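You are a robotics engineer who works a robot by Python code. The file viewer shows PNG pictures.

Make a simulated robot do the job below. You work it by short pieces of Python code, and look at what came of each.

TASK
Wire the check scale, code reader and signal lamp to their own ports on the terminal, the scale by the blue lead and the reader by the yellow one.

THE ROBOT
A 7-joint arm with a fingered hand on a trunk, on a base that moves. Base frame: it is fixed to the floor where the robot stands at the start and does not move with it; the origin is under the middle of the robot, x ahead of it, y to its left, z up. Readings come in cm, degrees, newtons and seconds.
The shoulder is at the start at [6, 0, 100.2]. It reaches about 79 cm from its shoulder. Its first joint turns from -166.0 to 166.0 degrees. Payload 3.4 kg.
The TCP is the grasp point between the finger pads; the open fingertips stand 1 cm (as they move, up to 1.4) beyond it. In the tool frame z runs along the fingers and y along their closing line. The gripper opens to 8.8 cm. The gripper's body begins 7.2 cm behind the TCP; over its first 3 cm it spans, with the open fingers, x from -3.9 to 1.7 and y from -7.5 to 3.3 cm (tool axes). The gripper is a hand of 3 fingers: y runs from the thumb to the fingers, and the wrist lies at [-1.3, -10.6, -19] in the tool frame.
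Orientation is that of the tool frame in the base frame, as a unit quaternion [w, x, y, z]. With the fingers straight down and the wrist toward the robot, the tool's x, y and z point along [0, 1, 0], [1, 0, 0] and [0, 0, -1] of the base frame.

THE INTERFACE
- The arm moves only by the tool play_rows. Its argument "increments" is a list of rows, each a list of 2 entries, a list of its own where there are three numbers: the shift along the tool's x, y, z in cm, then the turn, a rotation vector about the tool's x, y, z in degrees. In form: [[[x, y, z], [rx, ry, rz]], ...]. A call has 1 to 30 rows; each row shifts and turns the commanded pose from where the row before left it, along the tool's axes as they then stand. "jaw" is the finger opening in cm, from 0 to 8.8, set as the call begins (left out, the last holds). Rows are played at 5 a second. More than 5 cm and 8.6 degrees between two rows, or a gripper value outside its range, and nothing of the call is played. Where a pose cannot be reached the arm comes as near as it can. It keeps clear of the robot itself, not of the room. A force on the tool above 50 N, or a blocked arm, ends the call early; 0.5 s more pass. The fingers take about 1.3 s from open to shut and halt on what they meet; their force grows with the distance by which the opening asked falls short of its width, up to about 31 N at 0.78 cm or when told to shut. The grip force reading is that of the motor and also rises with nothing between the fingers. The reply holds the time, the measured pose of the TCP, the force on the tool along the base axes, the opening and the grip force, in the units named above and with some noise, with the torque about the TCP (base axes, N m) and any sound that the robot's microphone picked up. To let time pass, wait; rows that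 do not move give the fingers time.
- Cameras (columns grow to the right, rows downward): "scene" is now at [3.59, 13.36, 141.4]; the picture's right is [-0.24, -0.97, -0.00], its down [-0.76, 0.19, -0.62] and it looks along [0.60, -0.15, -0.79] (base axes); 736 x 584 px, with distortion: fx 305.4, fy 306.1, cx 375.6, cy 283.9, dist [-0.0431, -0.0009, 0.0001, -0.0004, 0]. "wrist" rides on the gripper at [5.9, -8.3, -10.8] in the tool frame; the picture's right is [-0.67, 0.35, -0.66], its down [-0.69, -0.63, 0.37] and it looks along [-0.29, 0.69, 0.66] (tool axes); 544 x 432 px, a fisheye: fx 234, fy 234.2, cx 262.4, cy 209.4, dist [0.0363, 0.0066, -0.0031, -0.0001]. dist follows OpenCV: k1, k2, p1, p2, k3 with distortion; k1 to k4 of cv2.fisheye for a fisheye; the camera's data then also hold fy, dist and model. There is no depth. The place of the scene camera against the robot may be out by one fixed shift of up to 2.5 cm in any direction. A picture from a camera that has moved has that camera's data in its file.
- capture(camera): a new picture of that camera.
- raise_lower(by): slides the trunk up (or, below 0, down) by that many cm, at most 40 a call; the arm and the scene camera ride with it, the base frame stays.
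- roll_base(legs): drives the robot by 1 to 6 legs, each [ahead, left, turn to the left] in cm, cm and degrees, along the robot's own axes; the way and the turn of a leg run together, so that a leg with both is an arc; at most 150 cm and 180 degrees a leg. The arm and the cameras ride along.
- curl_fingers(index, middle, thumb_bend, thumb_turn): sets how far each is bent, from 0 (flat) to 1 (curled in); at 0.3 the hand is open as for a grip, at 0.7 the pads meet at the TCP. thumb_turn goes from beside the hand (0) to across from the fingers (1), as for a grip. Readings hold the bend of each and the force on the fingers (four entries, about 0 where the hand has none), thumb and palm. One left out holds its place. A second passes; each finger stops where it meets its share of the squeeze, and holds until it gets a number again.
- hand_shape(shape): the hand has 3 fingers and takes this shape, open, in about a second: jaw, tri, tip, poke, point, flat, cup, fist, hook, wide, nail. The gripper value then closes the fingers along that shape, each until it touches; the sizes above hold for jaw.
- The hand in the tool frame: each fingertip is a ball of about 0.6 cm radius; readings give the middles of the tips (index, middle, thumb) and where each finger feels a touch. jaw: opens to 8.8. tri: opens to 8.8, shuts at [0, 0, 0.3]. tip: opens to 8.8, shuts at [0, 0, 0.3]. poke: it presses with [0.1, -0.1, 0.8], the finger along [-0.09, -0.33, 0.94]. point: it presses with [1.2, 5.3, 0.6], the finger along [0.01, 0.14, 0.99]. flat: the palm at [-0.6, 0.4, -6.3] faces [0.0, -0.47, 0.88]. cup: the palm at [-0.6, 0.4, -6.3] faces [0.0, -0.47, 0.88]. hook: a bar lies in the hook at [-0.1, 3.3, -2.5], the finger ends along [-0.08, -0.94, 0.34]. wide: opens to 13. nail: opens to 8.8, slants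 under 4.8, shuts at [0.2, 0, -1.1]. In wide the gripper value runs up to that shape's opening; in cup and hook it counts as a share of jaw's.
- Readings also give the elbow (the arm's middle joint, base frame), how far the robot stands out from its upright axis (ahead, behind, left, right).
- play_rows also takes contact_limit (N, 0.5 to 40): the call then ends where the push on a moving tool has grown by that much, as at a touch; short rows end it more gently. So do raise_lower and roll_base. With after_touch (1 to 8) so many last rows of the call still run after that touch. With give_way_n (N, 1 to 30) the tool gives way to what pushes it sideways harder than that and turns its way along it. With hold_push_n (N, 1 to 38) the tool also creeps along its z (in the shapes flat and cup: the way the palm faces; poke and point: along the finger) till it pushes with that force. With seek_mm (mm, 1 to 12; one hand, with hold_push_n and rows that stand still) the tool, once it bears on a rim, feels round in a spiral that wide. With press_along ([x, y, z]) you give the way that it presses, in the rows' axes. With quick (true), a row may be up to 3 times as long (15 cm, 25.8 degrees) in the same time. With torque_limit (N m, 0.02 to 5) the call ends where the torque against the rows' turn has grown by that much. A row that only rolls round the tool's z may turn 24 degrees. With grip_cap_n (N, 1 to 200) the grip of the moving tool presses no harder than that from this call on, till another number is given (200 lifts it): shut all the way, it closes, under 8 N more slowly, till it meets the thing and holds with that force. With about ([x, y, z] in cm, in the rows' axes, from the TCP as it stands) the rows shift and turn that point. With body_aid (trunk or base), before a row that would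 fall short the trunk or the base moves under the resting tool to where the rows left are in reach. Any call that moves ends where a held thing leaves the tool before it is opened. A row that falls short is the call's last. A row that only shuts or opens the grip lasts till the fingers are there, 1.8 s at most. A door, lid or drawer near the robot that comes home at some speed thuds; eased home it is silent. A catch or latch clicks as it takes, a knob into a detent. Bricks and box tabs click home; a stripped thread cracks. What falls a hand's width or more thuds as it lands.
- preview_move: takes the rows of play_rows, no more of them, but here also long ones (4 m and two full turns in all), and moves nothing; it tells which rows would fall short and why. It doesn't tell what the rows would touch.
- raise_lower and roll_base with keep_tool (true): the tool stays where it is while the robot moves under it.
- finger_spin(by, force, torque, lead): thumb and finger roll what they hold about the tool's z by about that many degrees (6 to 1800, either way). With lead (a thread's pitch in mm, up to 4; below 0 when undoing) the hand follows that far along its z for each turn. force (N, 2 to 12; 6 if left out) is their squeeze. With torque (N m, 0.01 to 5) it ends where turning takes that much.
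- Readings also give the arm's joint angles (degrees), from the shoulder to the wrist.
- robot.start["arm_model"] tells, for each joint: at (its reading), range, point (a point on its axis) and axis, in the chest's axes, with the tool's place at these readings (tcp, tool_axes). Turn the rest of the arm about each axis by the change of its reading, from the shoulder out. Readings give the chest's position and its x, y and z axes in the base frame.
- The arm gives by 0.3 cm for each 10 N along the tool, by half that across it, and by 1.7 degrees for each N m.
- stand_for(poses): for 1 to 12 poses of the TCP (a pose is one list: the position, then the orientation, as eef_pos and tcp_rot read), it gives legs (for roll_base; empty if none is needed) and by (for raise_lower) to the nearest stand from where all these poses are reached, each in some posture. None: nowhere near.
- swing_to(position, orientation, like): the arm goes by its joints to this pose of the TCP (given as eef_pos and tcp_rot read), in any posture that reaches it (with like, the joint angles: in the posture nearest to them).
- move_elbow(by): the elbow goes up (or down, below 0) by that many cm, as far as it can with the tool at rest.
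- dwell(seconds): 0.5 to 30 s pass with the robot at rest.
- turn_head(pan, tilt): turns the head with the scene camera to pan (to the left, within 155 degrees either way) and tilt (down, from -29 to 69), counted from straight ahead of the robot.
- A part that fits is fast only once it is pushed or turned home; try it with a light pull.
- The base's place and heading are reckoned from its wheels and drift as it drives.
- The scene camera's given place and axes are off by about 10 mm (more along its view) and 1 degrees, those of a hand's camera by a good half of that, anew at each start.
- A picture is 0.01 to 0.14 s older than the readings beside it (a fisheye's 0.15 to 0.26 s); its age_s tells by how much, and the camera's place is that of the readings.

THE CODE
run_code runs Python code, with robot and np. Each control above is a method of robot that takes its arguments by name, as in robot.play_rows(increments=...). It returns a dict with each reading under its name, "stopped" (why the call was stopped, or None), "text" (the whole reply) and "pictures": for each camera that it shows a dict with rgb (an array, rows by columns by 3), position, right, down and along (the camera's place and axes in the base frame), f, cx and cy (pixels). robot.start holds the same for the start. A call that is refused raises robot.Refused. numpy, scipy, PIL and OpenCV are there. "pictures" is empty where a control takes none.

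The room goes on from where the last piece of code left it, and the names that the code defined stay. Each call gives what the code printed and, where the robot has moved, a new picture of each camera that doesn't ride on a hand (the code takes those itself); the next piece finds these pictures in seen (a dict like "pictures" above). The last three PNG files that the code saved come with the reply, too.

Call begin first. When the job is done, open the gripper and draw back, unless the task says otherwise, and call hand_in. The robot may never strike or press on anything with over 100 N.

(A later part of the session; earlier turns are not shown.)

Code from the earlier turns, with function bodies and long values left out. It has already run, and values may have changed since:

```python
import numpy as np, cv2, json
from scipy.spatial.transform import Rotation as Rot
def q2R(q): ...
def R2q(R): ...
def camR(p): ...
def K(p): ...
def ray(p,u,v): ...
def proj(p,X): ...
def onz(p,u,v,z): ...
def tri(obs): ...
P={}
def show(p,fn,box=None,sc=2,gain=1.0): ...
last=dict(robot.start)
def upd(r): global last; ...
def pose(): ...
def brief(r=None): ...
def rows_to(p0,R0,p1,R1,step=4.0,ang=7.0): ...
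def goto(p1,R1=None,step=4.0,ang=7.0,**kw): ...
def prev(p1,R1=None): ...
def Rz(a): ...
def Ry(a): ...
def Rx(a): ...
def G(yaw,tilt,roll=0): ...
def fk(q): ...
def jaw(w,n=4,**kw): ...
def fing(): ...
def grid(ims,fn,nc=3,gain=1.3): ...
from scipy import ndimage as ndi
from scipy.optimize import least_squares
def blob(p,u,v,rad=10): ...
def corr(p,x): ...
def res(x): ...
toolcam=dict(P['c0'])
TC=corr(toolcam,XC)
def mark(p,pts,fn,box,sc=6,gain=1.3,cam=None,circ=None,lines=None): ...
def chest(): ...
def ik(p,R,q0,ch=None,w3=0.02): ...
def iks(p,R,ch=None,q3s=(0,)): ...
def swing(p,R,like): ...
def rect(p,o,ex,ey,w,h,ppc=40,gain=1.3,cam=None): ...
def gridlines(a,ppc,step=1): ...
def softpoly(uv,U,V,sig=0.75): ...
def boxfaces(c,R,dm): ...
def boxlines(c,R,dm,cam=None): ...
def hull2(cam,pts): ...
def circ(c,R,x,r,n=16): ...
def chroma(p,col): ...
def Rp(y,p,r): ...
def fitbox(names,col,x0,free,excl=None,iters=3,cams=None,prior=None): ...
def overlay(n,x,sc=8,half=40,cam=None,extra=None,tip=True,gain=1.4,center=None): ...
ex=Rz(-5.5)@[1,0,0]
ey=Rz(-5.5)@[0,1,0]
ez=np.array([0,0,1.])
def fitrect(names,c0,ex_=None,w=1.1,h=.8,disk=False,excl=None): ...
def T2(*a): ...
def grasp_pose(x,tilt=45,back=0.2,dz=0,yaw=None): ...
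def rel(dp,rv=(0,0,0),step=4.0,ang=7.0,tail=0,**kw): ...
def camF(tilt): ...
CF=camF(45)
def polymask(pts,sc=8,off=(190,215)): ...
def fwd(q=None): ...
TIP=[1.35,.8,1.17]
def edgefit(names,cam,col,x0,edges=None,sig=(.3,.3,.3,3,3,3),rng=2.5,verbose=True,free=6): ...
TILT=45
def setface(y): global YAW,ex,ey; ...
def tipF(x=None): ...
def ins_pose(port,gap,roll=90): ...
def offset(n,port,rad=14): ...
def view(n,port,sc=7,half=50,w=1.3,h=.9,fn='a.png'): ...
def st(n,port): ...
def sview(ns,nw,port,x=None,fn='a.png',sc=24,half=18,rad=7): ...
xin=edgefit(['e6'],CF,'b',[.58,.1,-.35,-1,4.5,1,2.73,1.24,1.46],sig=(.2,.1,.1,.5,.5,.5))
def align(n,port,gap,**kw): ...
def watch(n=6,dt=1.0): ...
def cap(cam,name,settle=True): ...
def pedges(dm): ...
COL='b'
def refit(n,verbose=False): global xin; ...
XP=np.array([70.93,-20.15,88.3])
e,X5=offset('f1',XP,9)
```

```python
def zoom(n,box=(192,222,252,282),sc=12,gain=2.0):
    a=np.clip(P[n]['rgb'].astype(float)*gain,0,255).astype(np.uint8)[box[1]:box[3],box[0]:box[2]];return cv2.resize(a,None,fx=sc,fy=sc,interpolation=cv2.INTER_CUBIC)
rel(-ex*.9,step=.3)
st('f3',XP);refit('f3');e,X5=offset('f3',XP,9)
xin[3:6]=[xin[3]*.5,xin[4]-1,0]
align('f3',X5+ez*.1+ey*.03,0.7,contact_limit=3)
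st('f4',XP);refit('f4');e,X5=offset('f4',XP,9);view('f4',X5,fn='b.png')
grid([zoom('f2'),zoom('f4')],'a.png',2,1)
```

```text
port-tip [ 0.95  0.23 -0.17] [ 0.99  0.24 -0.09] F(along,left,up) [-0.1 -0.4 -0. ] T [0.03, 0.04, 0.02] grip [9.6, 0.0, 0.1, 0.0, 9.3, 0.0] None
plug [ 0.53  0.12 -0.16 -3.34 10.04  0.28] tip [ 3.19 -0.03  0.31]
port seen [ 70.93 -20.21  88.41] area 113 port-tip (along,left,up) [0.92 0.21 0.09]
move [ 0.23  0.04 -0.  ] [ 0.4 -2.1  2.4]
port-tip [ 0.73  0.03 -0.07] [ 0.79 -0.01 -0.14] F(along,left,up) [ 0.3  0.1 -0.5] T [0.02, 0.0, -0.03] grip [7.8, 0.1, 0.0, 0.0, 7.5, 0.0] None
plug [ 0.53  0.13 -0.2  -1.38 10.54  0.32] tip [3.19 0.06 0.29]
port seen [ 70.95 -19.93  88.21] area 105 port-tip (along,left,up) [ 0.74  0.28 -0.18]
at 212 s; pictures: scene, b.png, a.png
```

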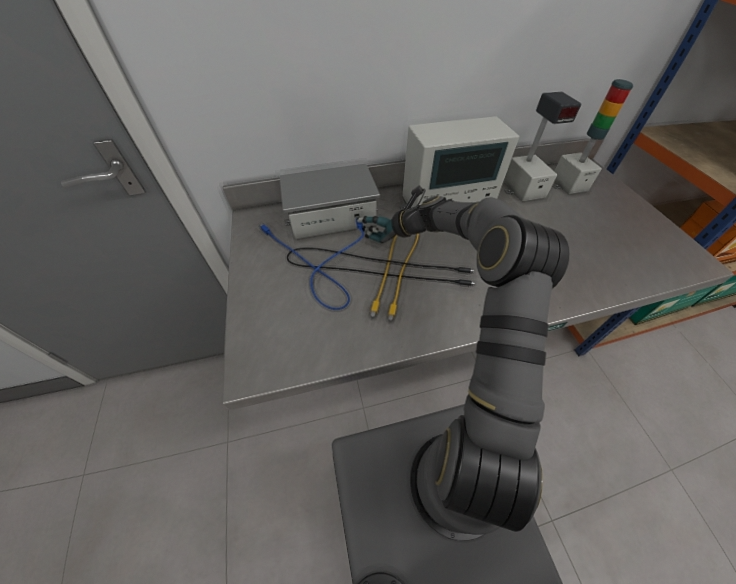

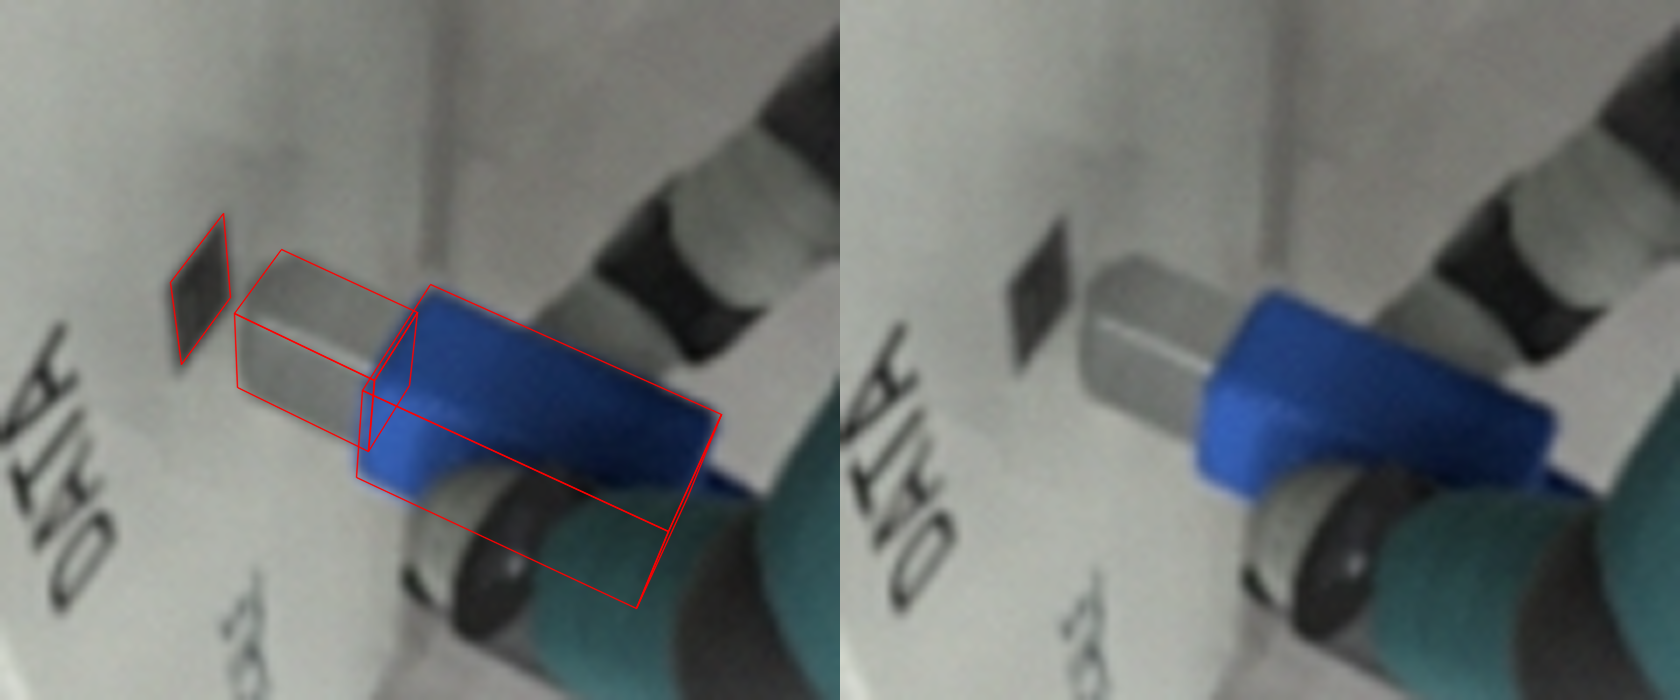

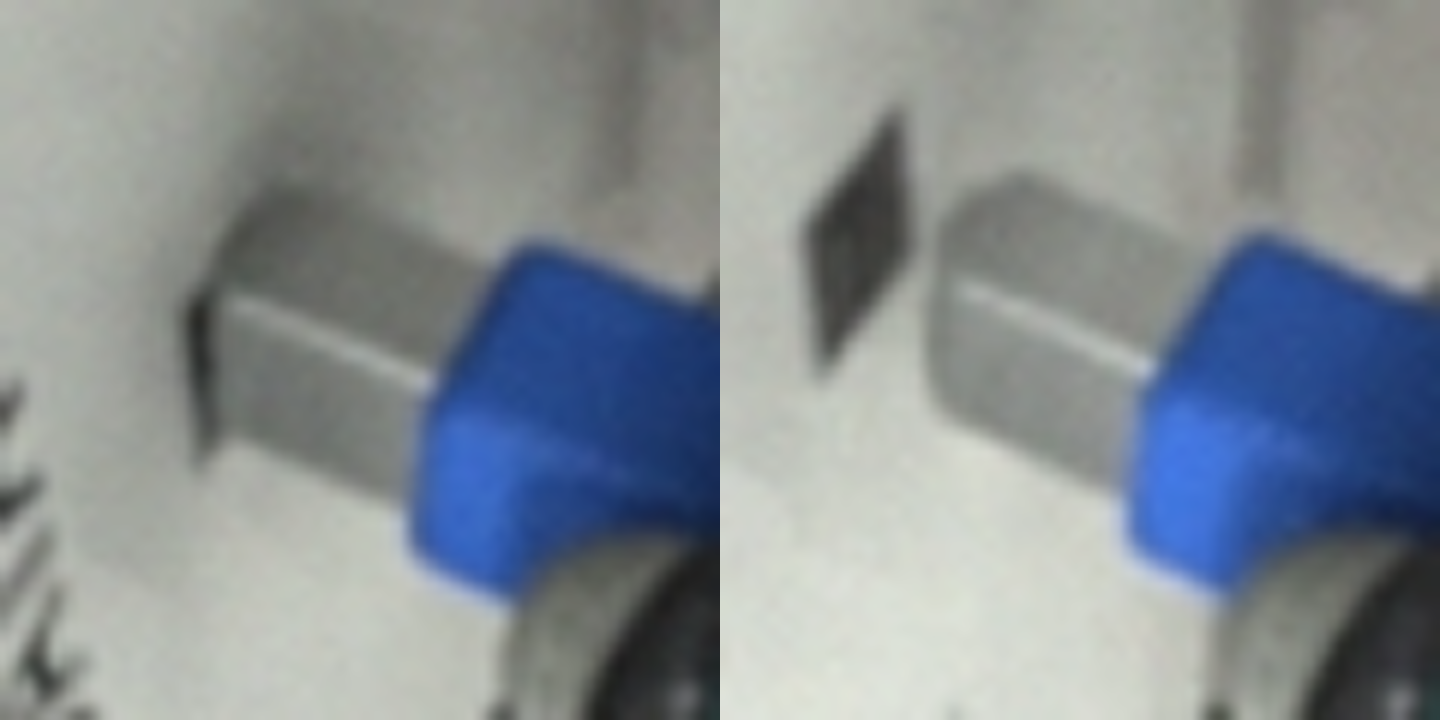

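```python
HAND=np.zeros((432,544),np.uint8);cv2.fillPoly(HAND,[np.array([(203,232),(222,226),(250,228),(275,195),(345,155),(544,150),(544,432),(380,432),(230,310),(204,272)],np.int32)],1);HAND=HAND>0
def hp(p):
    if 'hp' not in p:
        g=np.log(p['rgb'].astype(float).mean(2)+20);p['hp']=ndi.gaussian_filter(g,.6)-ndi.gaussian_filter(g,2.5);p['hp2']=ndi.gaussian_filter(g,2)-ndi.gaussian_filter(g,5)
    return p
def rays(p,uv):
    n=cv2.fisheye.undistortPoints(uv[:,None,:].astype(float),K(p),np.array(p['dist'],float)[:4])[:,0];return np.c_[n,np.ones(len(n))]@camR(p).T
def mkref(n,port,lat=(-4,14),ver=(-4,3.8)):
    p=hp(P[n]);V,U=np.mgrid[20:420,60:330];uv=np.c_[U.ravel(),V.ravel()];d=rays(p,uv);t=((port-p['position'])@ex)/(d@ex);Xw=p['position']+d*t[:,None];l=(Xw-port)@ey;z=(Xw-port)[:,2]
    act=ndi.maximum_filter(np.abs(p['hp']),5)>0.06
    k=(t>0)&(l>lat[0])&(l<lat[1])&(z>ver[0])&(z<ver[1])&~ndi.binary_dilation(HAND,iterations=3)[uv[:,1],uv[:,0]]&act[uv[:,1],uv[:,0]]
    print('ref px',k.sum());return dict(X=Xw[k],hp=p['hp'][uv[k,1],uv[k,0]],hp2=p['hp2'][uv[k,1],uv[k,0]],port=port.copy())
def facefit(n,ref):
    p=hp(P[n]);x=np.zeros(6);base=p.setdefault('raw',{k:p[k] for k in('position','right','down','along','tcp','Rt')})
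    def cam(x):
        q=dict(p);dR=Rot.from_rotvec(np.radians(x[3:])).as_matrix();q['position']=base['position']+x[:3];q['right'],q['down'],q['along']=(dR@camR(base)).T
        q['Rt']=dR@base['Rt'];q['tcp']=q['position']-q['Rt']@TC['position'];return q
    for key in('hp2','hp','hp'):
        uv=proj(cam(x),ref['X']);ok=(uv[:,0]>3)&(uv[:,0]<540)&(uv[:,1]>3)&(uv[:,1]<428);ui=np.clip(uv.round().astype(int),0,[543,431]);ok&=~HAND[ui[:,1],ui[:,0]]
        co=ndi.spline_filter(p[key])
        def f(x):
            uv=proj(cam(x),ref['X'][ok]);I=ndi.map_coordinates(co,[uv[:,1],uv[:,0]],prefilter=False);J=ref[key][ok];g=(I@J)/(J@J)
            return np.r_[(I-max(g,.6)*J)/.04/2.5,x[:3]/.15,x[3:]/.1]
        s=least_squares(f,x,x_scale=[.1]*6,loss='soft_l1',f_scale=1);x=s.x
    q=cam(x)
    for k in('position','right','down','along','tcp','Rt'):p[k]=q[k]
    return x,np.std(s.fun[:-6])*.1
def err(n,ref):
    x,rm=facefit(n,ref);p=P[n];e=ref['port']-(p['tcp']+p['Rt']@G(0,TILT).T@tipF());R=Rz(YAW).T@p['Rt']@G(0,TILT).T@Rp(*xin[3:6]);d=R[:,0]
    print(n,'cam corr',x.round(2),'rms',round(rm,3),'| port-tip',np.round([e@ex,e@ey,e[2]],2),'| plug yaw,pitch',np.degrees([d[1],d[2]]).round(1));return e
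keep=xin.copy();xin=np.array([.51,.12,-.22,1.19,7.48,-.29,2.73,1.24,1.46]);e,X0f=offset('f0',XP,9)
REF=mkref('f0',X0f)
for n in('e0','e1','e2','e3','e6','e7','f0','f1','f2','f3','f4'):
    refit(n);err(n,REF)
```

```text
port seen [ 70.92 -20.27  88.37] area 126 port-tip (along,left,up) [ 1.47  0.12 -0.08]
ref px 2585
plug [ 0.56  0.12 -0.26  0.92  4.75  0.24] tip [ 3.26  0.16 -0.03]
e0 cam corr [-0.13 -0.01 -0.02 -0.04 -0.04 -0.04] rms 0.019 | port-tip [ 1.96  0.63 -0.28] | plug yaw,pitch [-3.7  1. ]
plug [ 0.56  0.12 -0.25  0.59  4.42  0.42] tip [ 3.26  0.15 -0.04]
e1 cam corr [ 0.02  0.02 -0.04  0.02 -0.04 -0.04] rms 0.018 | port-tip [ 0.84  0.8  -0.33] | plug yaw,pitch [-3.3  0.7]
plug [ 0.56  0.12 -0.25  0.44  4.26  0.32] tip [ 3.27  0.14 -0.05]
e2 cam corr [-0.02 -0.14 -0.03 -0.01 -0.03 -0.03] rms 0.019 | port-tip [ 0.58  0.58 -0.33] | plug yaw,pitch [-3.1  0.5]
plug [ 0.52  0.12 -0.26  1.43  4.24 -0.08] tip [ 3.23  0.19 -0.06]
e3 cam corr [ 0.09 -0.08 -0.06 -0.04 -0.03 -0.01] rms 0.021 | port-tip [ 0.02  0.63 -0.38] | plug yaw,pitch [-3.1  1.5]
plug [ 0.58  0.13 -0.34 -1.4   5.54  0.53] tip [ 3.28  0.06 -0.08]
e6 cam corr [ 0.09  0.01  0.   -0.02 -0.08 -0.1 ] rms 0.016 | port-tip [ 1.21  0.49 -0.25] | plug yaw,pitch [-4.4 -1.3]
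plug [ 0.58  0.13 -0.35 -1.    6.13  0.17] tip [ 3.28  0.08 -0.06]
e7 cam corr [-0.07 -0.13 -0.06  0.01  0.   -0.04] rms 0.015 | port-tip [ 1.14 -0.06  0.07] | plug yaw,pitch [-1.6  0.5]
plug [ 0.51  0.12 -0.22  1.16  7.56 -0.27] tip [3.2  0.17 0.13]
f0 cam corr [0. 0. 0. 0. 0. 0.] rms 0.0 | port-tip [ 1.48  0.12 -0.07] | plug yaw,pitch [-3.1  2.7]
plug [ 0.51  0.12 -0.21  1.17  7.87  0.42] tip [3.2  0.17 0.16]
f1 cam corr [ 0.01 -0.07 -0.1  -0.03 -0.01 -0.05] rms 0.021 | port-tip [0.86 0.09 0.04] | plug yaw,pitch [-1.3  0.9]
plug [ 0.51  0.12 -0.24 -0.05 10.53  0.48] tip [3.18 0.12 0.26]
f2 cam corr [ 0.09 -0.05 -0.2  -0.   -0.09  0.01] rms 0.025 | port-tip [-0.04  0.1   0.11] | plug yaw,pitch [-3.9 -0.3]
plug [ 0.52  0.12 -0.16 -3.37 10.08  0.28] tip [ 3.19 -0.04  0.31]
f3 cam corr [ 0.02 -0.01 -0.13 -0.01 -0.04 -0.07] rms 0.021 | port-tip [0.88 0.17 0.18] | plug yaw,pitch [-3.6 -3.6]
plug [ 0.53  0.13 -0.21 -1.3  10.81  0.24] tip [3.2  0.07 0.3 ]
f4 cam corr [ 0.11 -0.06 -0.07  0.02 -0.06 -0.07] rms 0.023 | port-tip [0.6  0.01 0.03] | plug yaw,pitch [-2.   0.3]
at 212 s; pictures: none, as the robot has not moved
```

```python
cnt=0
def look(ref):
    global cnt;cnt+=1;n='g%d'%cnt;cap('wrist',n);refit(n);e=err(n,ref);F=np.array(last['mean force']);print('   F',np.round([F@ex,F@ey,F[2]],1),'grip',last['finger forces'][0],last.get('sound') or '');return n,e
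def servo(ref,gap,bias=(0,0),tol=.05,it=6,rot=True,roll=90):
    for i in range(it):
        n,e=look(ref);d=e-ex*gap+ey*bias[0]+ez*bias[1]
        p=P[n];RF=Rz(YAW)@Rx(roll)@Rp(xin[3],xin[4],0).T;rv=Rot.from_matrix(RF@G(0,TILT)@p['Rt'].T).as_rotvec(degrees=True)
        if not rot or np.linalg.norm(rv)<1.8: rv=np.zeros(3)
        if abs(d@ey)<tol and abs(d[2])<tol and abs(d@ex)<.15 and not rv.any(): return n,True
        arm=p['Rt']@G(0,TILT).T@tipF();dd=d*(1 if np.linalg.norm(d)>.3 else .8)-np.cross(np.radians(rv),arm)
        r=rel(dd,rv,step=.3,ang=2,contact_limit=2.5)
        if r['stopped']: return n,False
    return n,False
n,ok=servo(REF,.3,(.05,0));print(ok)
if ok:
    r=rel(ex*1.0,step=.08,contact_limit=2.5);n2,e=look(REF);grid([zoom(n),zoom(n2)],'a.png',2,1)
```

```text
plug [ 0.54  0.12 -0.22 -1.42 10.65  0.22] tip [3.2  0.06 0.28]
g1 cam corr [ 0.11 -0.05 -0.06  0.01 -0.07 -0.09] rms 0.023 | port-tip [ 0.59 -0.03  0.04] | plug yaw,pitch [-1.8  0.1]
   F [ 0.2  0.1 -0.2] grip 7.7 
plug [ 0.52  0.13 -0.24 -1.08 10.24  0.54] tip [3.19 0.07 0.25]
g2 cam corr [-0.08 -0.07 -0.17  0.03  0.   -0.18] rms 0.028 | port-tip [ 0.46 -0.06  0.01] | plug yaw,pitch [0.7 0.5]
   F [ 0.1  0.3 -0.5] grip 7.7 
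plug [ 0.52  0.12 -0.24 -0.73 10.74  0.6 ] tip [3.19 0.09 0.27]
g3 cam corr [ 0.1   0.01 -0.14  0.04 -0.05 -0.08] rms 0.03 | port-tip [ 0.23 -0.11  0.01] | plug yaw,pitch [0.3 0.8]
   F [-0.1  0.   0. ] grip 7.7 
plug [ 0.52  0.12 -0.24 -0.88 10.73  0.73] tip [3.19 0.08 0.26]
g4 cam corr [ 0.03  0.01 -0.14  0.02 -0.05 -0.07] rms 0.03 | port-tip [ 0.35 -0.03 -0.06] | plug yaw,pitch [0.3 0.7]
   F [-0.2  0.1 -0.1] grip 7.6 
plug [ 0.51  0.13 -0.38  2.39  8.26  0.33] tip [3.19 0.24 0.01]
g5 cam corr [ 0.15  0.   -0.11  0.02 -0.03 -0.02] rms 0.03 | port-tip [ 0.3  -0.33 -0.12] | plug yaw,pitch [2.7 3.9]
   F [-0.1  0.3 -0.1] grip 7.8 
plug [ 0.53  0.13 -0.35  2.43  9.81  0.36] tip [3.2  0.24 0.11]
g6 cam corr [ 0.1  -0.04 -0.13 -0.01 -0.04 -0.02] rms 0.029 | port-tip [ 0.29  0.03 -0.11] | plug yaw,pitch [-2.   0.2]
   F [ 0.2 -0.3 -0.2] grip 7.7 
False
at 220 s; pictures: scene
```

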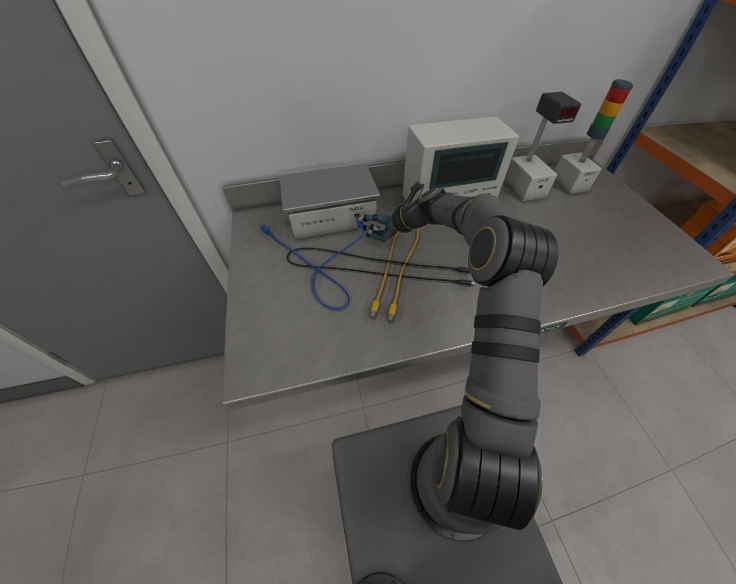

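```python
n,ok=servo(REF,.3,(.04,0),tol=.07,it=8);print(ok)
if ok:
    r=rel(ex*1.0,step=.1,contact_limit=2.5);n2,e=look(REF);grid([zoom(n),zoom(n2)],'a.png',2,1)
```

```text
plug [ 0.58  0.13 -0.32 -0.68 10.37  0.62] tip [3.25 0.1  0.17]
g7 cam corr [ 0.01 -0.06 -0.04  0.03 -0.   -0.15] rms 0.032 | port-tip [0.33 0.03 0.21] | plug yaw,pitch [-0.4 -3.1]
   F [ 0.5 -0.   0.1] grip 7.8 
plug [ 0.58  0.13 -0.3  -0.37 10.88  0.68] tip [3.25 0.11 0.22]
g8 cam corr [ 0.13 -0.06 -0.1   0.06 -0.07 -0.02] rms 0.031 | port-tip [ 0.19 -0.02 -0.06] | plug yaw,pitch [-0.8  0.4]
   F [ 0.1  0.  -0.1] grip 7.8 
True
STOP stopped in row 7: the force on the tool changed by as much as was asked; the commanded pose now lies on the row's line, as far along as the tool got
plug [ 0.5   0.12 -0.25  0.6  12.77  0.38] tip [3.15 0.15 0.35]
g9 cam corr [ 0.14  0.01 -0.08 -0.02 -0.07  0.  ] rms 0.033 | port-tip [-0.04  0.16 -0.06] | plug yaw,pitch [-2.7  1.2]
   F [-0.9  0.3 -0.5] grip 9.3
at 225 s; pictures: scene, a.png
```

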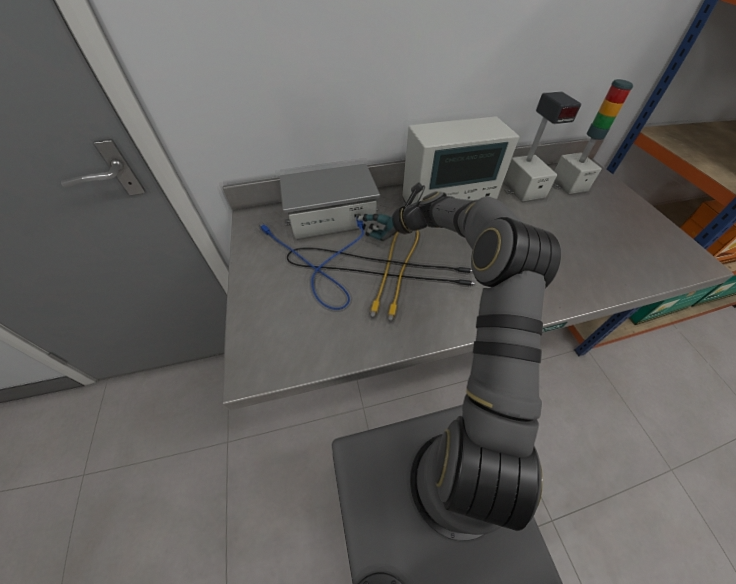

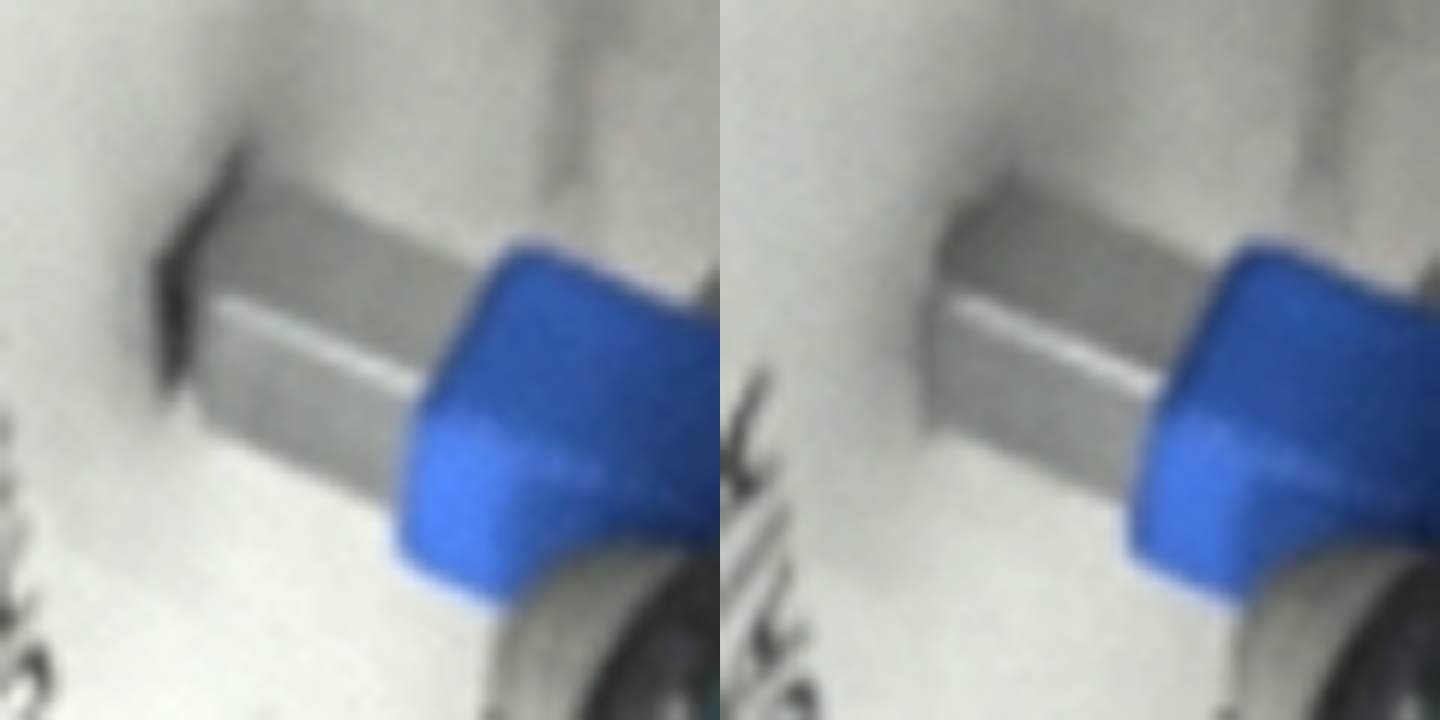

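```python
rel(-ex*.35,step=.2)
n,ok=servo(REF,.25,(.16,0),tol=.07,it=8);print(ok)
if ok:
    r=rel(ex*1.0,step=.1,contact_limit=3);n2,e=look(REF);grid([zoom(n),zoom(n2)],'a.png',2,1)
```

```text
plug [ 0.55  0.13 -0.25  0.92 11.99  0.32] tip [3.2  0.17 0.32]
g10 cam corr [ 0.08 -0.02 -0.12  0.04 -0.07  0.  ] rms 0.03 | port-tip [ 0.24  0.09 -0.13] | plug yaw,pitch [-1.9  1.6]
   F [-0.2 -0.2 -0.1] grip 9.2 
plug [ 0.6   0.13 -0.18 -2.45 12.82  0.68] tip [3.24 0.02 0.42]
g11 cam corr [ 0.04 -0.03 -0.08  0.05 -0.01 -0.09] rms 0.035 | port-tip [0.27 0.09 0.19] | plug yaw,pitch [-0.7 -3.5]
   F [ 0.  -0.2  0.1] grip 9.0 
plug [ 0.57  0.13 -0.22 -1.1  11.85  0.48] tip [3.23 0.08 0.33]
g12 cam corr [ 0.02 -0.02 -0.13 -0.01 -0.04 -0.  ] rms 0.03 | port-tip [ 0.22 -0.35 -0.04] | plug yaw,pitch [0.9 1.5]
   F [ 0.4 -0.2 -0.1] grip 9.3 
plug [ 0.57  0.13 -0.22 -0.59 12.75  0.59] tip [3.22 0.1  0.38]
g13 cam corr [ 0.19  0.   -0.18  0.   -0.01 -0.06] rms 0.031 | port-tip [ 0.24 -0.16 -0.01] | plug yaw,pitch [0.1 2. ]
   F [ 0.2 -0.2  0. ] grip 9.3 
plug [ 0.57  0.13 -0.23 -0.71 12.45  0.52] tip [3.22 0.1  0.36]
g14 cam corr [ 0.13  0.02 -0.13 -0.04 -0.05 -0.04] rms 0.034 | port-tip [ 0.24 -0.16 -0.01] | plug yaw,pitch [ 0.4 -0.2]
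   F [-0.2  0.3  0. ] grip 9.2 
True
STOP stopped in row 10: the force on the tool changed by as much as was asked; the commanded pose now lies on the row's line, as far along as the tool got
plug [ 0.58  0.13 -0.21 -4.15 11.26  0.49] tip [ 3.23 -0.07  0.32]
g15 cam corr [ 0.17 -0.04 -0.08 -0.   -0.05  0.01] rms 0.038 | port-tip [-0.36 -0.19  0.15] | plug yaw,pitch [ 1.4 -3.6]
   F [-1.4  0.  -1.7] grip 8.3
at 235 s; pictures: scene, a.png
```

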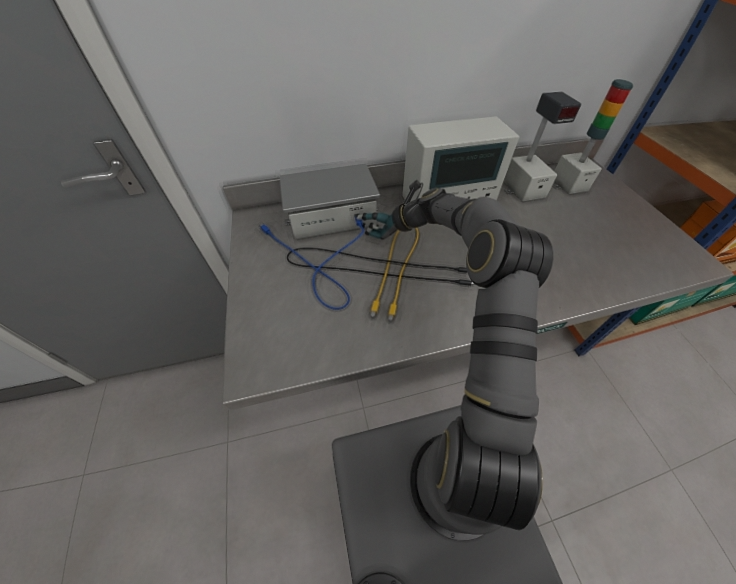

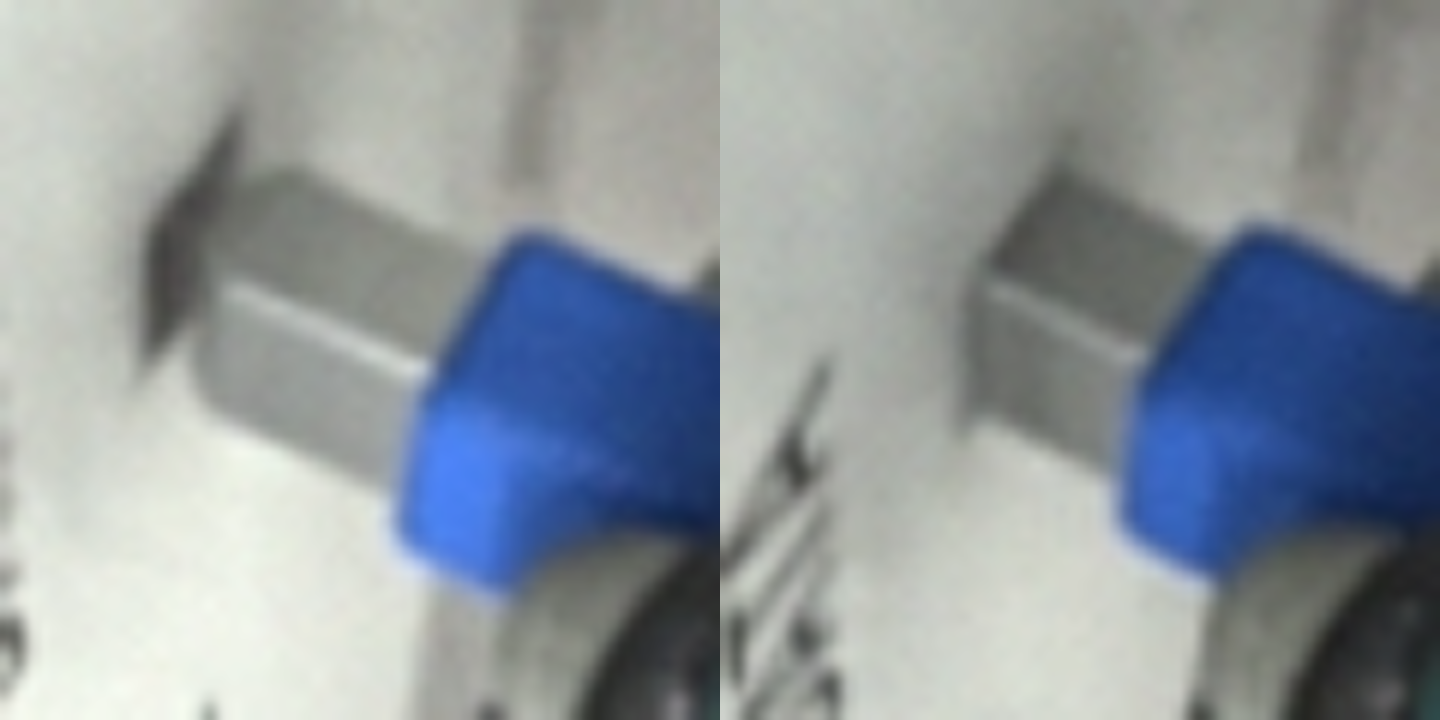

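```python
rel(-ez*.15);n,e=look(REF)
r=rel(ex*1.2,step=.1,contact_limit=5);n2,e=look(REF);grid([zoom(n),zoom(n2)],'a.png',2,1);print(r['text'][-300:])
```

```text
plug [ 0.61  0.13 -0.28 -2.1  12.19  0.49] tip [3.26 0.03 0.3 ]
g16 cam corr [ 0.18  0.11 -0.11  0.06 -0.08 -0.02] rms 0.036 | port-tip [-0.37 -0.3   0.2 ] | plug yaw,pitch [ 0.7 -1.5]
   F [-1.5  0.2  0.4] grip 7.2 
STOP stopped in row 9: the force on the tool changed by as much as was asked; the commanded pose now lies on the row's line, as far along as the tool got
plug [ 0.45  0.12 -0.3  -2.02  9.88  0.15] tip [3.12 0.03 0.16]
g17 cam corr [ 0.05  0.06 -0.21  0.08 -0.04 -0.18] rms 0.038 | port-tip [-0.7  -0.35  0.23] | plug yaw,pitch [ 2.9 -1.6]
   F [-2.3  0.4  0.3] grip 14.6 
osition: [1.28, -16.93, 99.54]
chest axes: [[0.9958, -0.0915, 0.0002], [0.0915, 0.9958, -0.0003], [-0.0002, 0.0003, 1.0]]
head pan, tilt: [-14.1, 51.8]
stopped in row 9: the force on the tool changed by as much as was asked; the commanded pose now lies on the row's line, as far along as the tool got
at 239 s; pictures: scene, a.png
```

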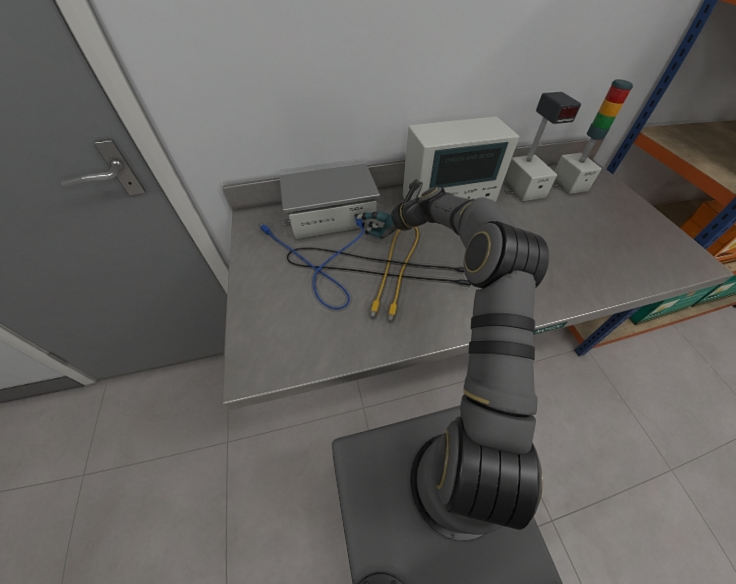

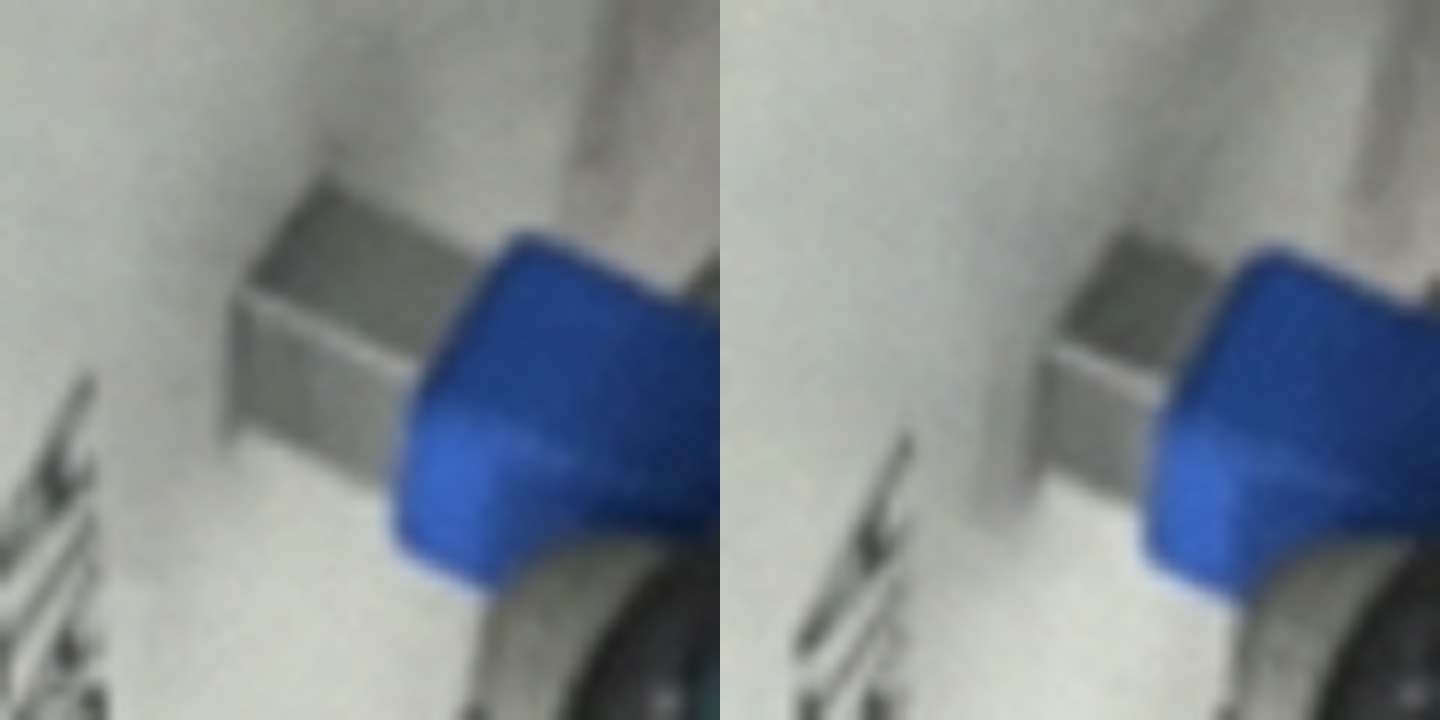

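```python
r=rel(ex*1.0,step=.1,contact_limit=10,jaw=0);print(r['text']);n2,e=look(REF);grid([zoom(n),zoom(n2)],'a.png',2,1)
```

```text
STOP stopped in row 9: the force on the tool changed by as much as was asked; the commanded pose now lies on the row's line, as far along as the tool got
t: 241.7
eef_pos: [68.48, -20.38, 88.16]
tcp_rot: [0.671, -0.67, 0.223, -0.226]
ft_force: [-6.6, 1.4, 1.8]
torque: [-0.02, 0.01, 0.01]
width: 0.38
gripper_force: 31.0
shape: tip
bend: [0.67, 1.0, 0.65, 1.0]
finger forces: [28.6, 0.0, 0.1, 0.0, 30.6, 0.1]
fingertips: [[0.11, 0.77, 0.38], [-0.65, -0.17, -4.85], [-0.13, -1.05, 0.18]]
touch: [[0.05, 0.48, 0.44], -, [0.04, -0.78, 0.28]]
joint angles: [27.1, 57.3, 22.2, 65.7, 43.0, 51.6, 79.1]
elbow: [27.88, -28.87, 111.22]
joints allow a turn about the tool's z of: [30.0, -80.0]
trunk travel left (down, up): [-47.0, 12.0]
robot x, y, heading: [1.65, -16.44, -5.1]
stands out: [68.3, 26.5, 27.8, 26.5]
chest position: [1.22, -16.92, 99.54]
chest axes: [[0.9958, -0.0914, 0.0009], [0.0914, 0.9958, -0.0003], [-0.0008, 0.0004, 1.0]]
head pan, tilt: [-14.1, 51.8]
stopped in row 9: the force on the tool changed by as much as was asked; the commanded pose now lies on the row's line, as far along as the tool got
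plug [ 0.31  0.12 -0.24 -0.05 10.66 -0.34] tip [2.98 0.11 0.26]
g18 cam corr [ 0.19  0.03 -0.12  0.05 -0.05 -0.04] rms 0.037 | port-tip [-0.71 -0.21  0.14] | plug yaw,pitch [2.2 0.3]
   F [-7.2  0.2  1.1] grip 29.7
at 242 s; pictures: scene, a.png
```

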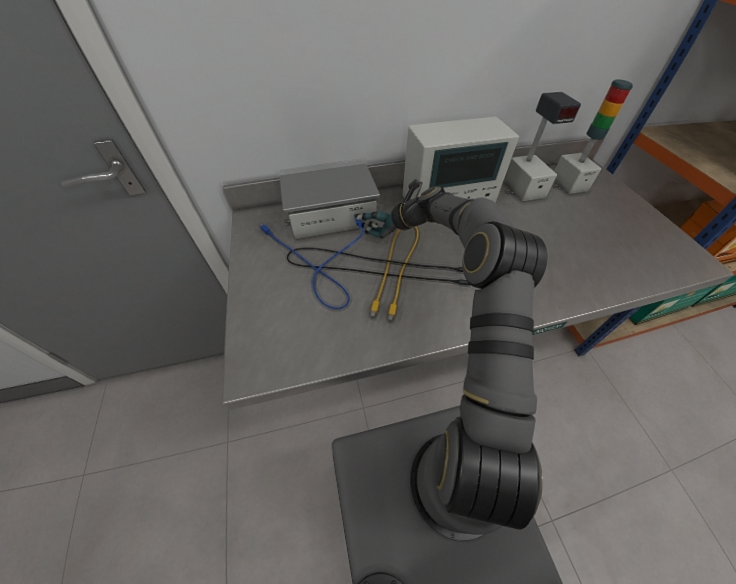

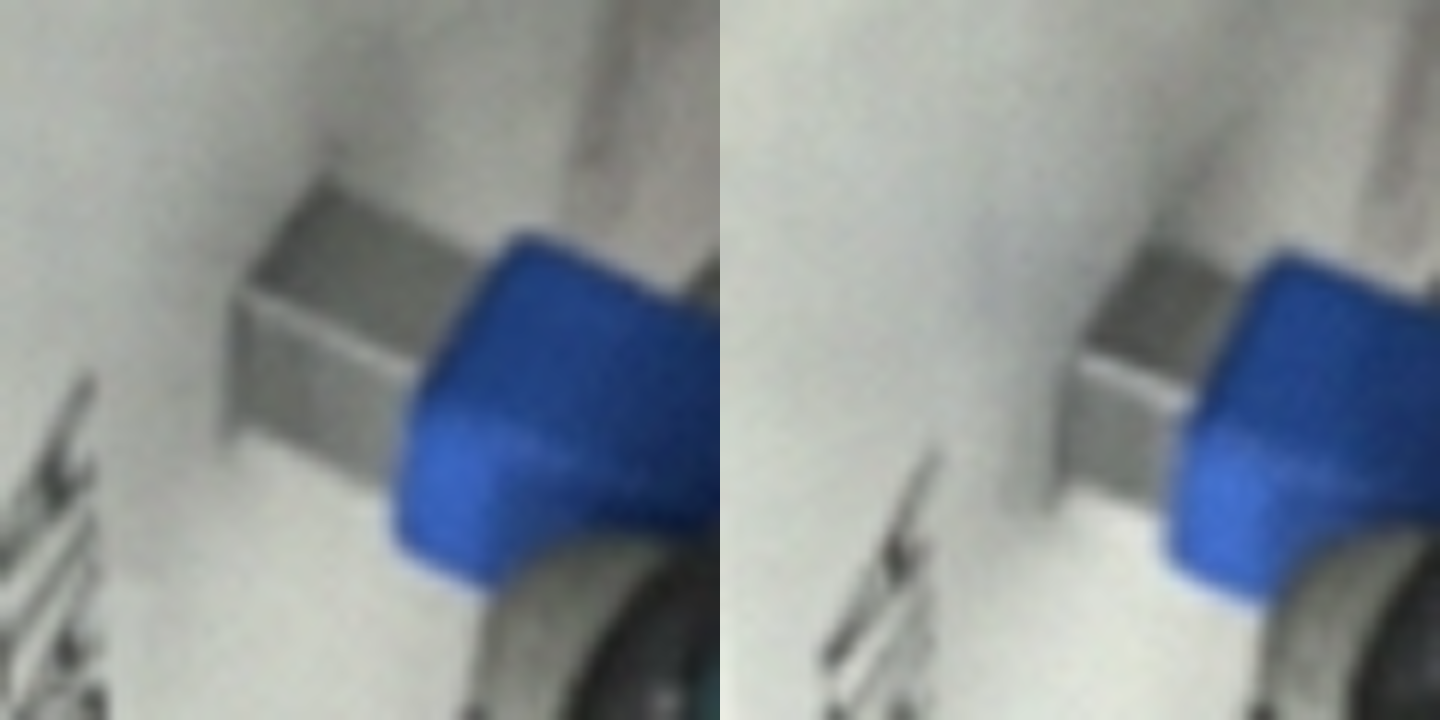

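```python
rel(ey*.08+ez*.06)
r=rel(ex*1.2,step=.1,contact_limit=11);print({k:v for k,v in r.items() if k in('ft_force','sound','finger forces','eef_pos')},[k for k in r]);n2,e=look(REF);grid([zoom(n),zoom(n2)],'a.png',2,1)
```

```text
{'eef_pos': [69.21, -20.37, 88.27], 'ft_force': [-18.1, 1.2, 0.8], 'finger forces': [29.9, 0.0, 0.1, 0.0, 31.7, 0.0]} ['stopped', 'text', 't', 'eef_pos', 'tcp_rot', 'ft_force', 'torque', 'width', 'gripper_force', 'shape', 'bend', 'finger forces', 'fingertips', 'touch', 'joint angles', 'elbow', "joints allow a turn about the tool's z of", 'trunk travel left (down, up)', 'robot x, y, heading', 'stands out', 'chest position', 'chest axes', 'head pan, tilt', 'heard', 'pictures']
plug [ 0.16  0.12 -0.25 -1.1  10.47 -0.93] tip [2.83 0.07 0.24]
g19 cam corr [-0.06  0.41  0.02  0.08 -0.07 -0.08] rms 0.036 | port-tip [-1.15 -0.51 -0.16] | plug yaw,pitch [ 2.4 -0.8]
   F [-17.2  -0.8   0.7] grip 30.4
at 246 s; pictures: scene, a.png
```

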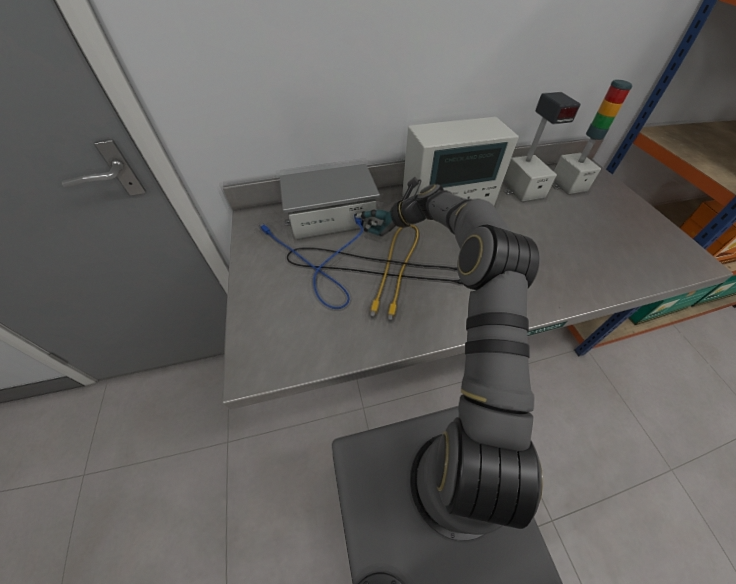

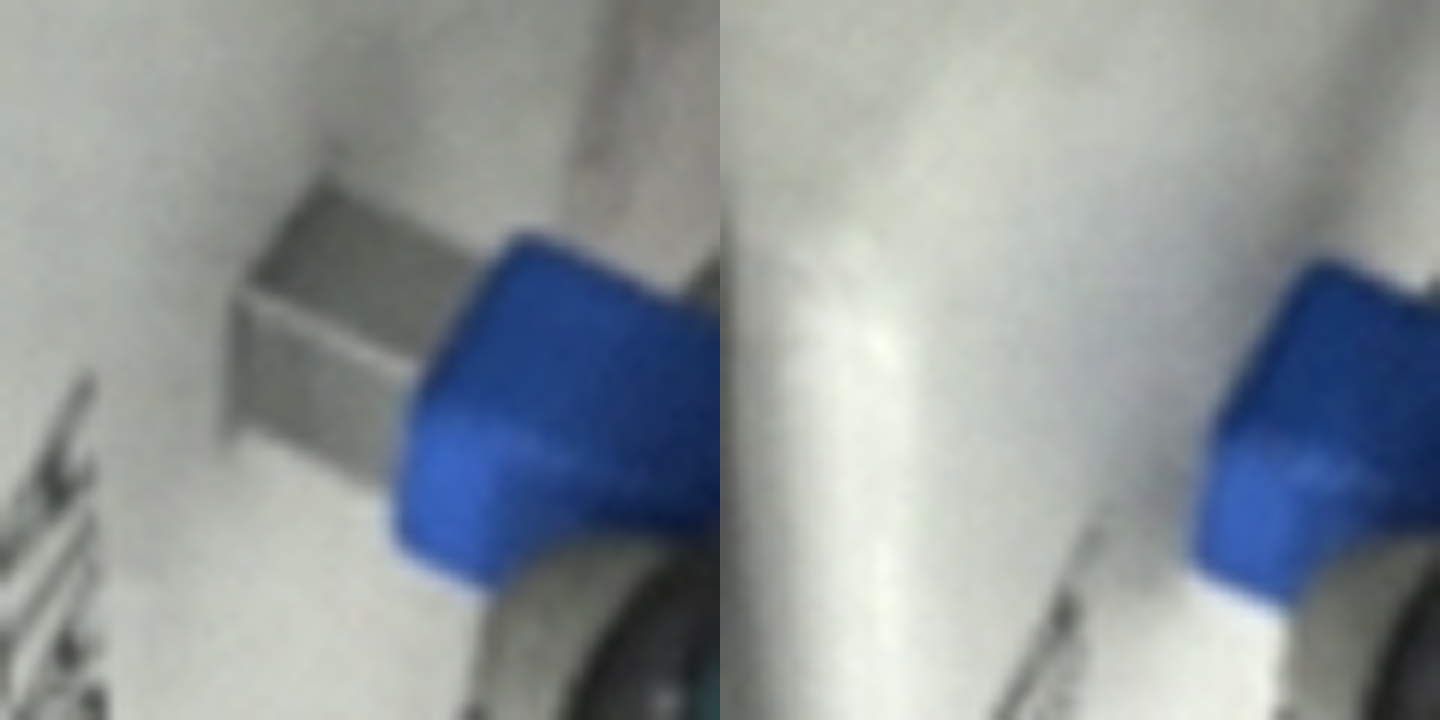

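```python
print(r['heard'])
def F3():
    F=np.array(last.get('mean force',last['ft_force']));return np.round([F@ex,F@ey,F[2]],1)
for i in range(8):
    r=rel(-ex*.15,tail=2);print(F3(),last['eef_pos'],r.get('heard'))
    if F3()[0]>2: break
n2,e=look(REF);grid([zoom('g19'),zoom(n2)],'a.png',2,1)
```

```text
snap
[-13.9  -1.2  -0.4] [69.31, -20.44, 88.45] None
[-11.   -1.8   1. ] [69.28, -20.43, 88.44] None
[-7.4 -1.  -0.5] [69.12, -20.33, 88.25] None
[-5.5 -0.9 -0.7] [69.07, -20.23, 88.3] None
[-1.9 -1.2 -0. ] [69.05, -20.3, 88.33] None
[ 0.6 -1.1 -1.2] [69.01, -20.3, 88.2] None
[ 4.  -0.3  0.1] [68.99, -20.3, 88.25] None
plug [ 0.48  0.12 -0.24 -2.96 10.51 -1.02] tip [ 3.14 -0.02  0.26]
g20 cam corr [ 0.03 -0.05 -0.14  0.02 -0.02 -0.  ] rms 0.036 | port-tip [-1.27 -0.25  0.14] | plug yaw,pitch [ 2.2 -2.4]
   F [ 4.4 -0.1  0.3] grip 30.2
at 253 s; pictures: scene, a.png
```

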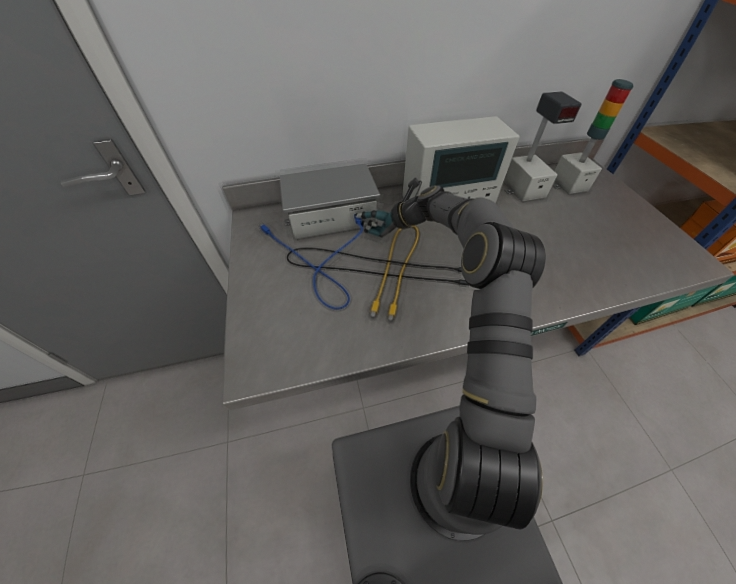

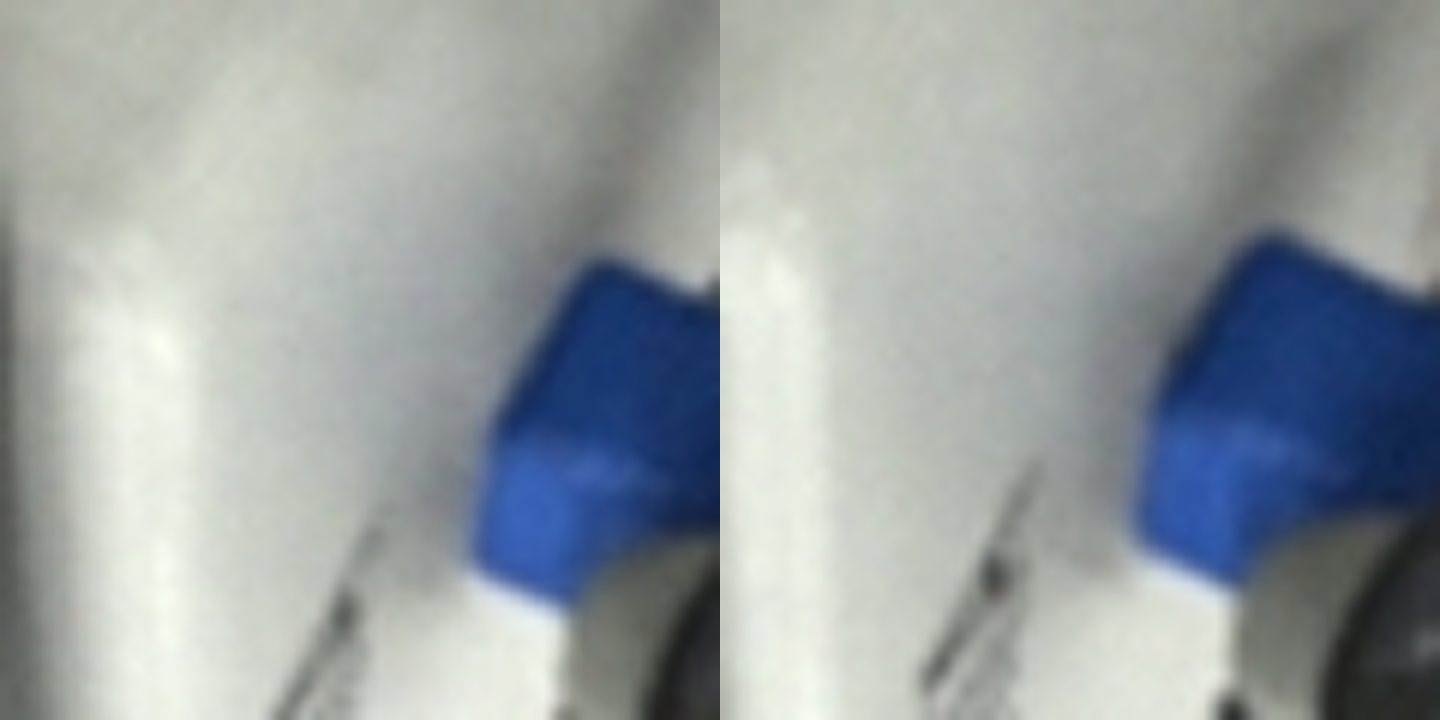

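```python
r=rel(ex*.45,step=.15,tail=2);print(F3())
r=rel(-ex*.15,tail=2);print(F3())
jaw(2.8,6);fing();print(F3())
zt=pose()[1][:,2]
rel(-zt*2.5,step=.5,contact_limit=3);print(F3())
rel(-zt*3+ez*3,step=1,contact_limit=4);brief()
p=cap('wrist','r1');show(p,'a.png',gain=1.4)
```

```text
[-4.2 -2.  -0.9]
[-1.1 -1.2  0.7]
{'shape': 'tip', 'width': 2.92, 'gripper_force': 0.1, 'bend': [0.56, 0.93, 0.56, 1.0], 'finger forces': [0.0, 0.0, 0.1, 0.0, 0.0, 0.0], 'fingertips': [[0.0, 2.09, 0.3], [-0.67, -0.3, -3.97], [-0.05, -2.08, 0.21]]} {}
[-0.3 -0.3  0.1]
[-0.2 -0.1 -1. ]
{'t': 261.5, 'stopped': None, 'eef_pos': [65.79, -24.59, 91.35], 'tcp_rot': [0.671, -0.67, 0.222, -0.227], 'ft_force': [0.0, 0.5, -0.2], 'torque': [-0.02, 0.02, 0.01], 'width': 2.92, 'gripper_force': 0.0, 'joint angles': [33.2, 51.4, 21.6, 69.8, 43.3, 57.0, 77.5], 'elbow': [25.67, -30.33, 113.65]}
at 262 s; pictures: scene, a.png
```

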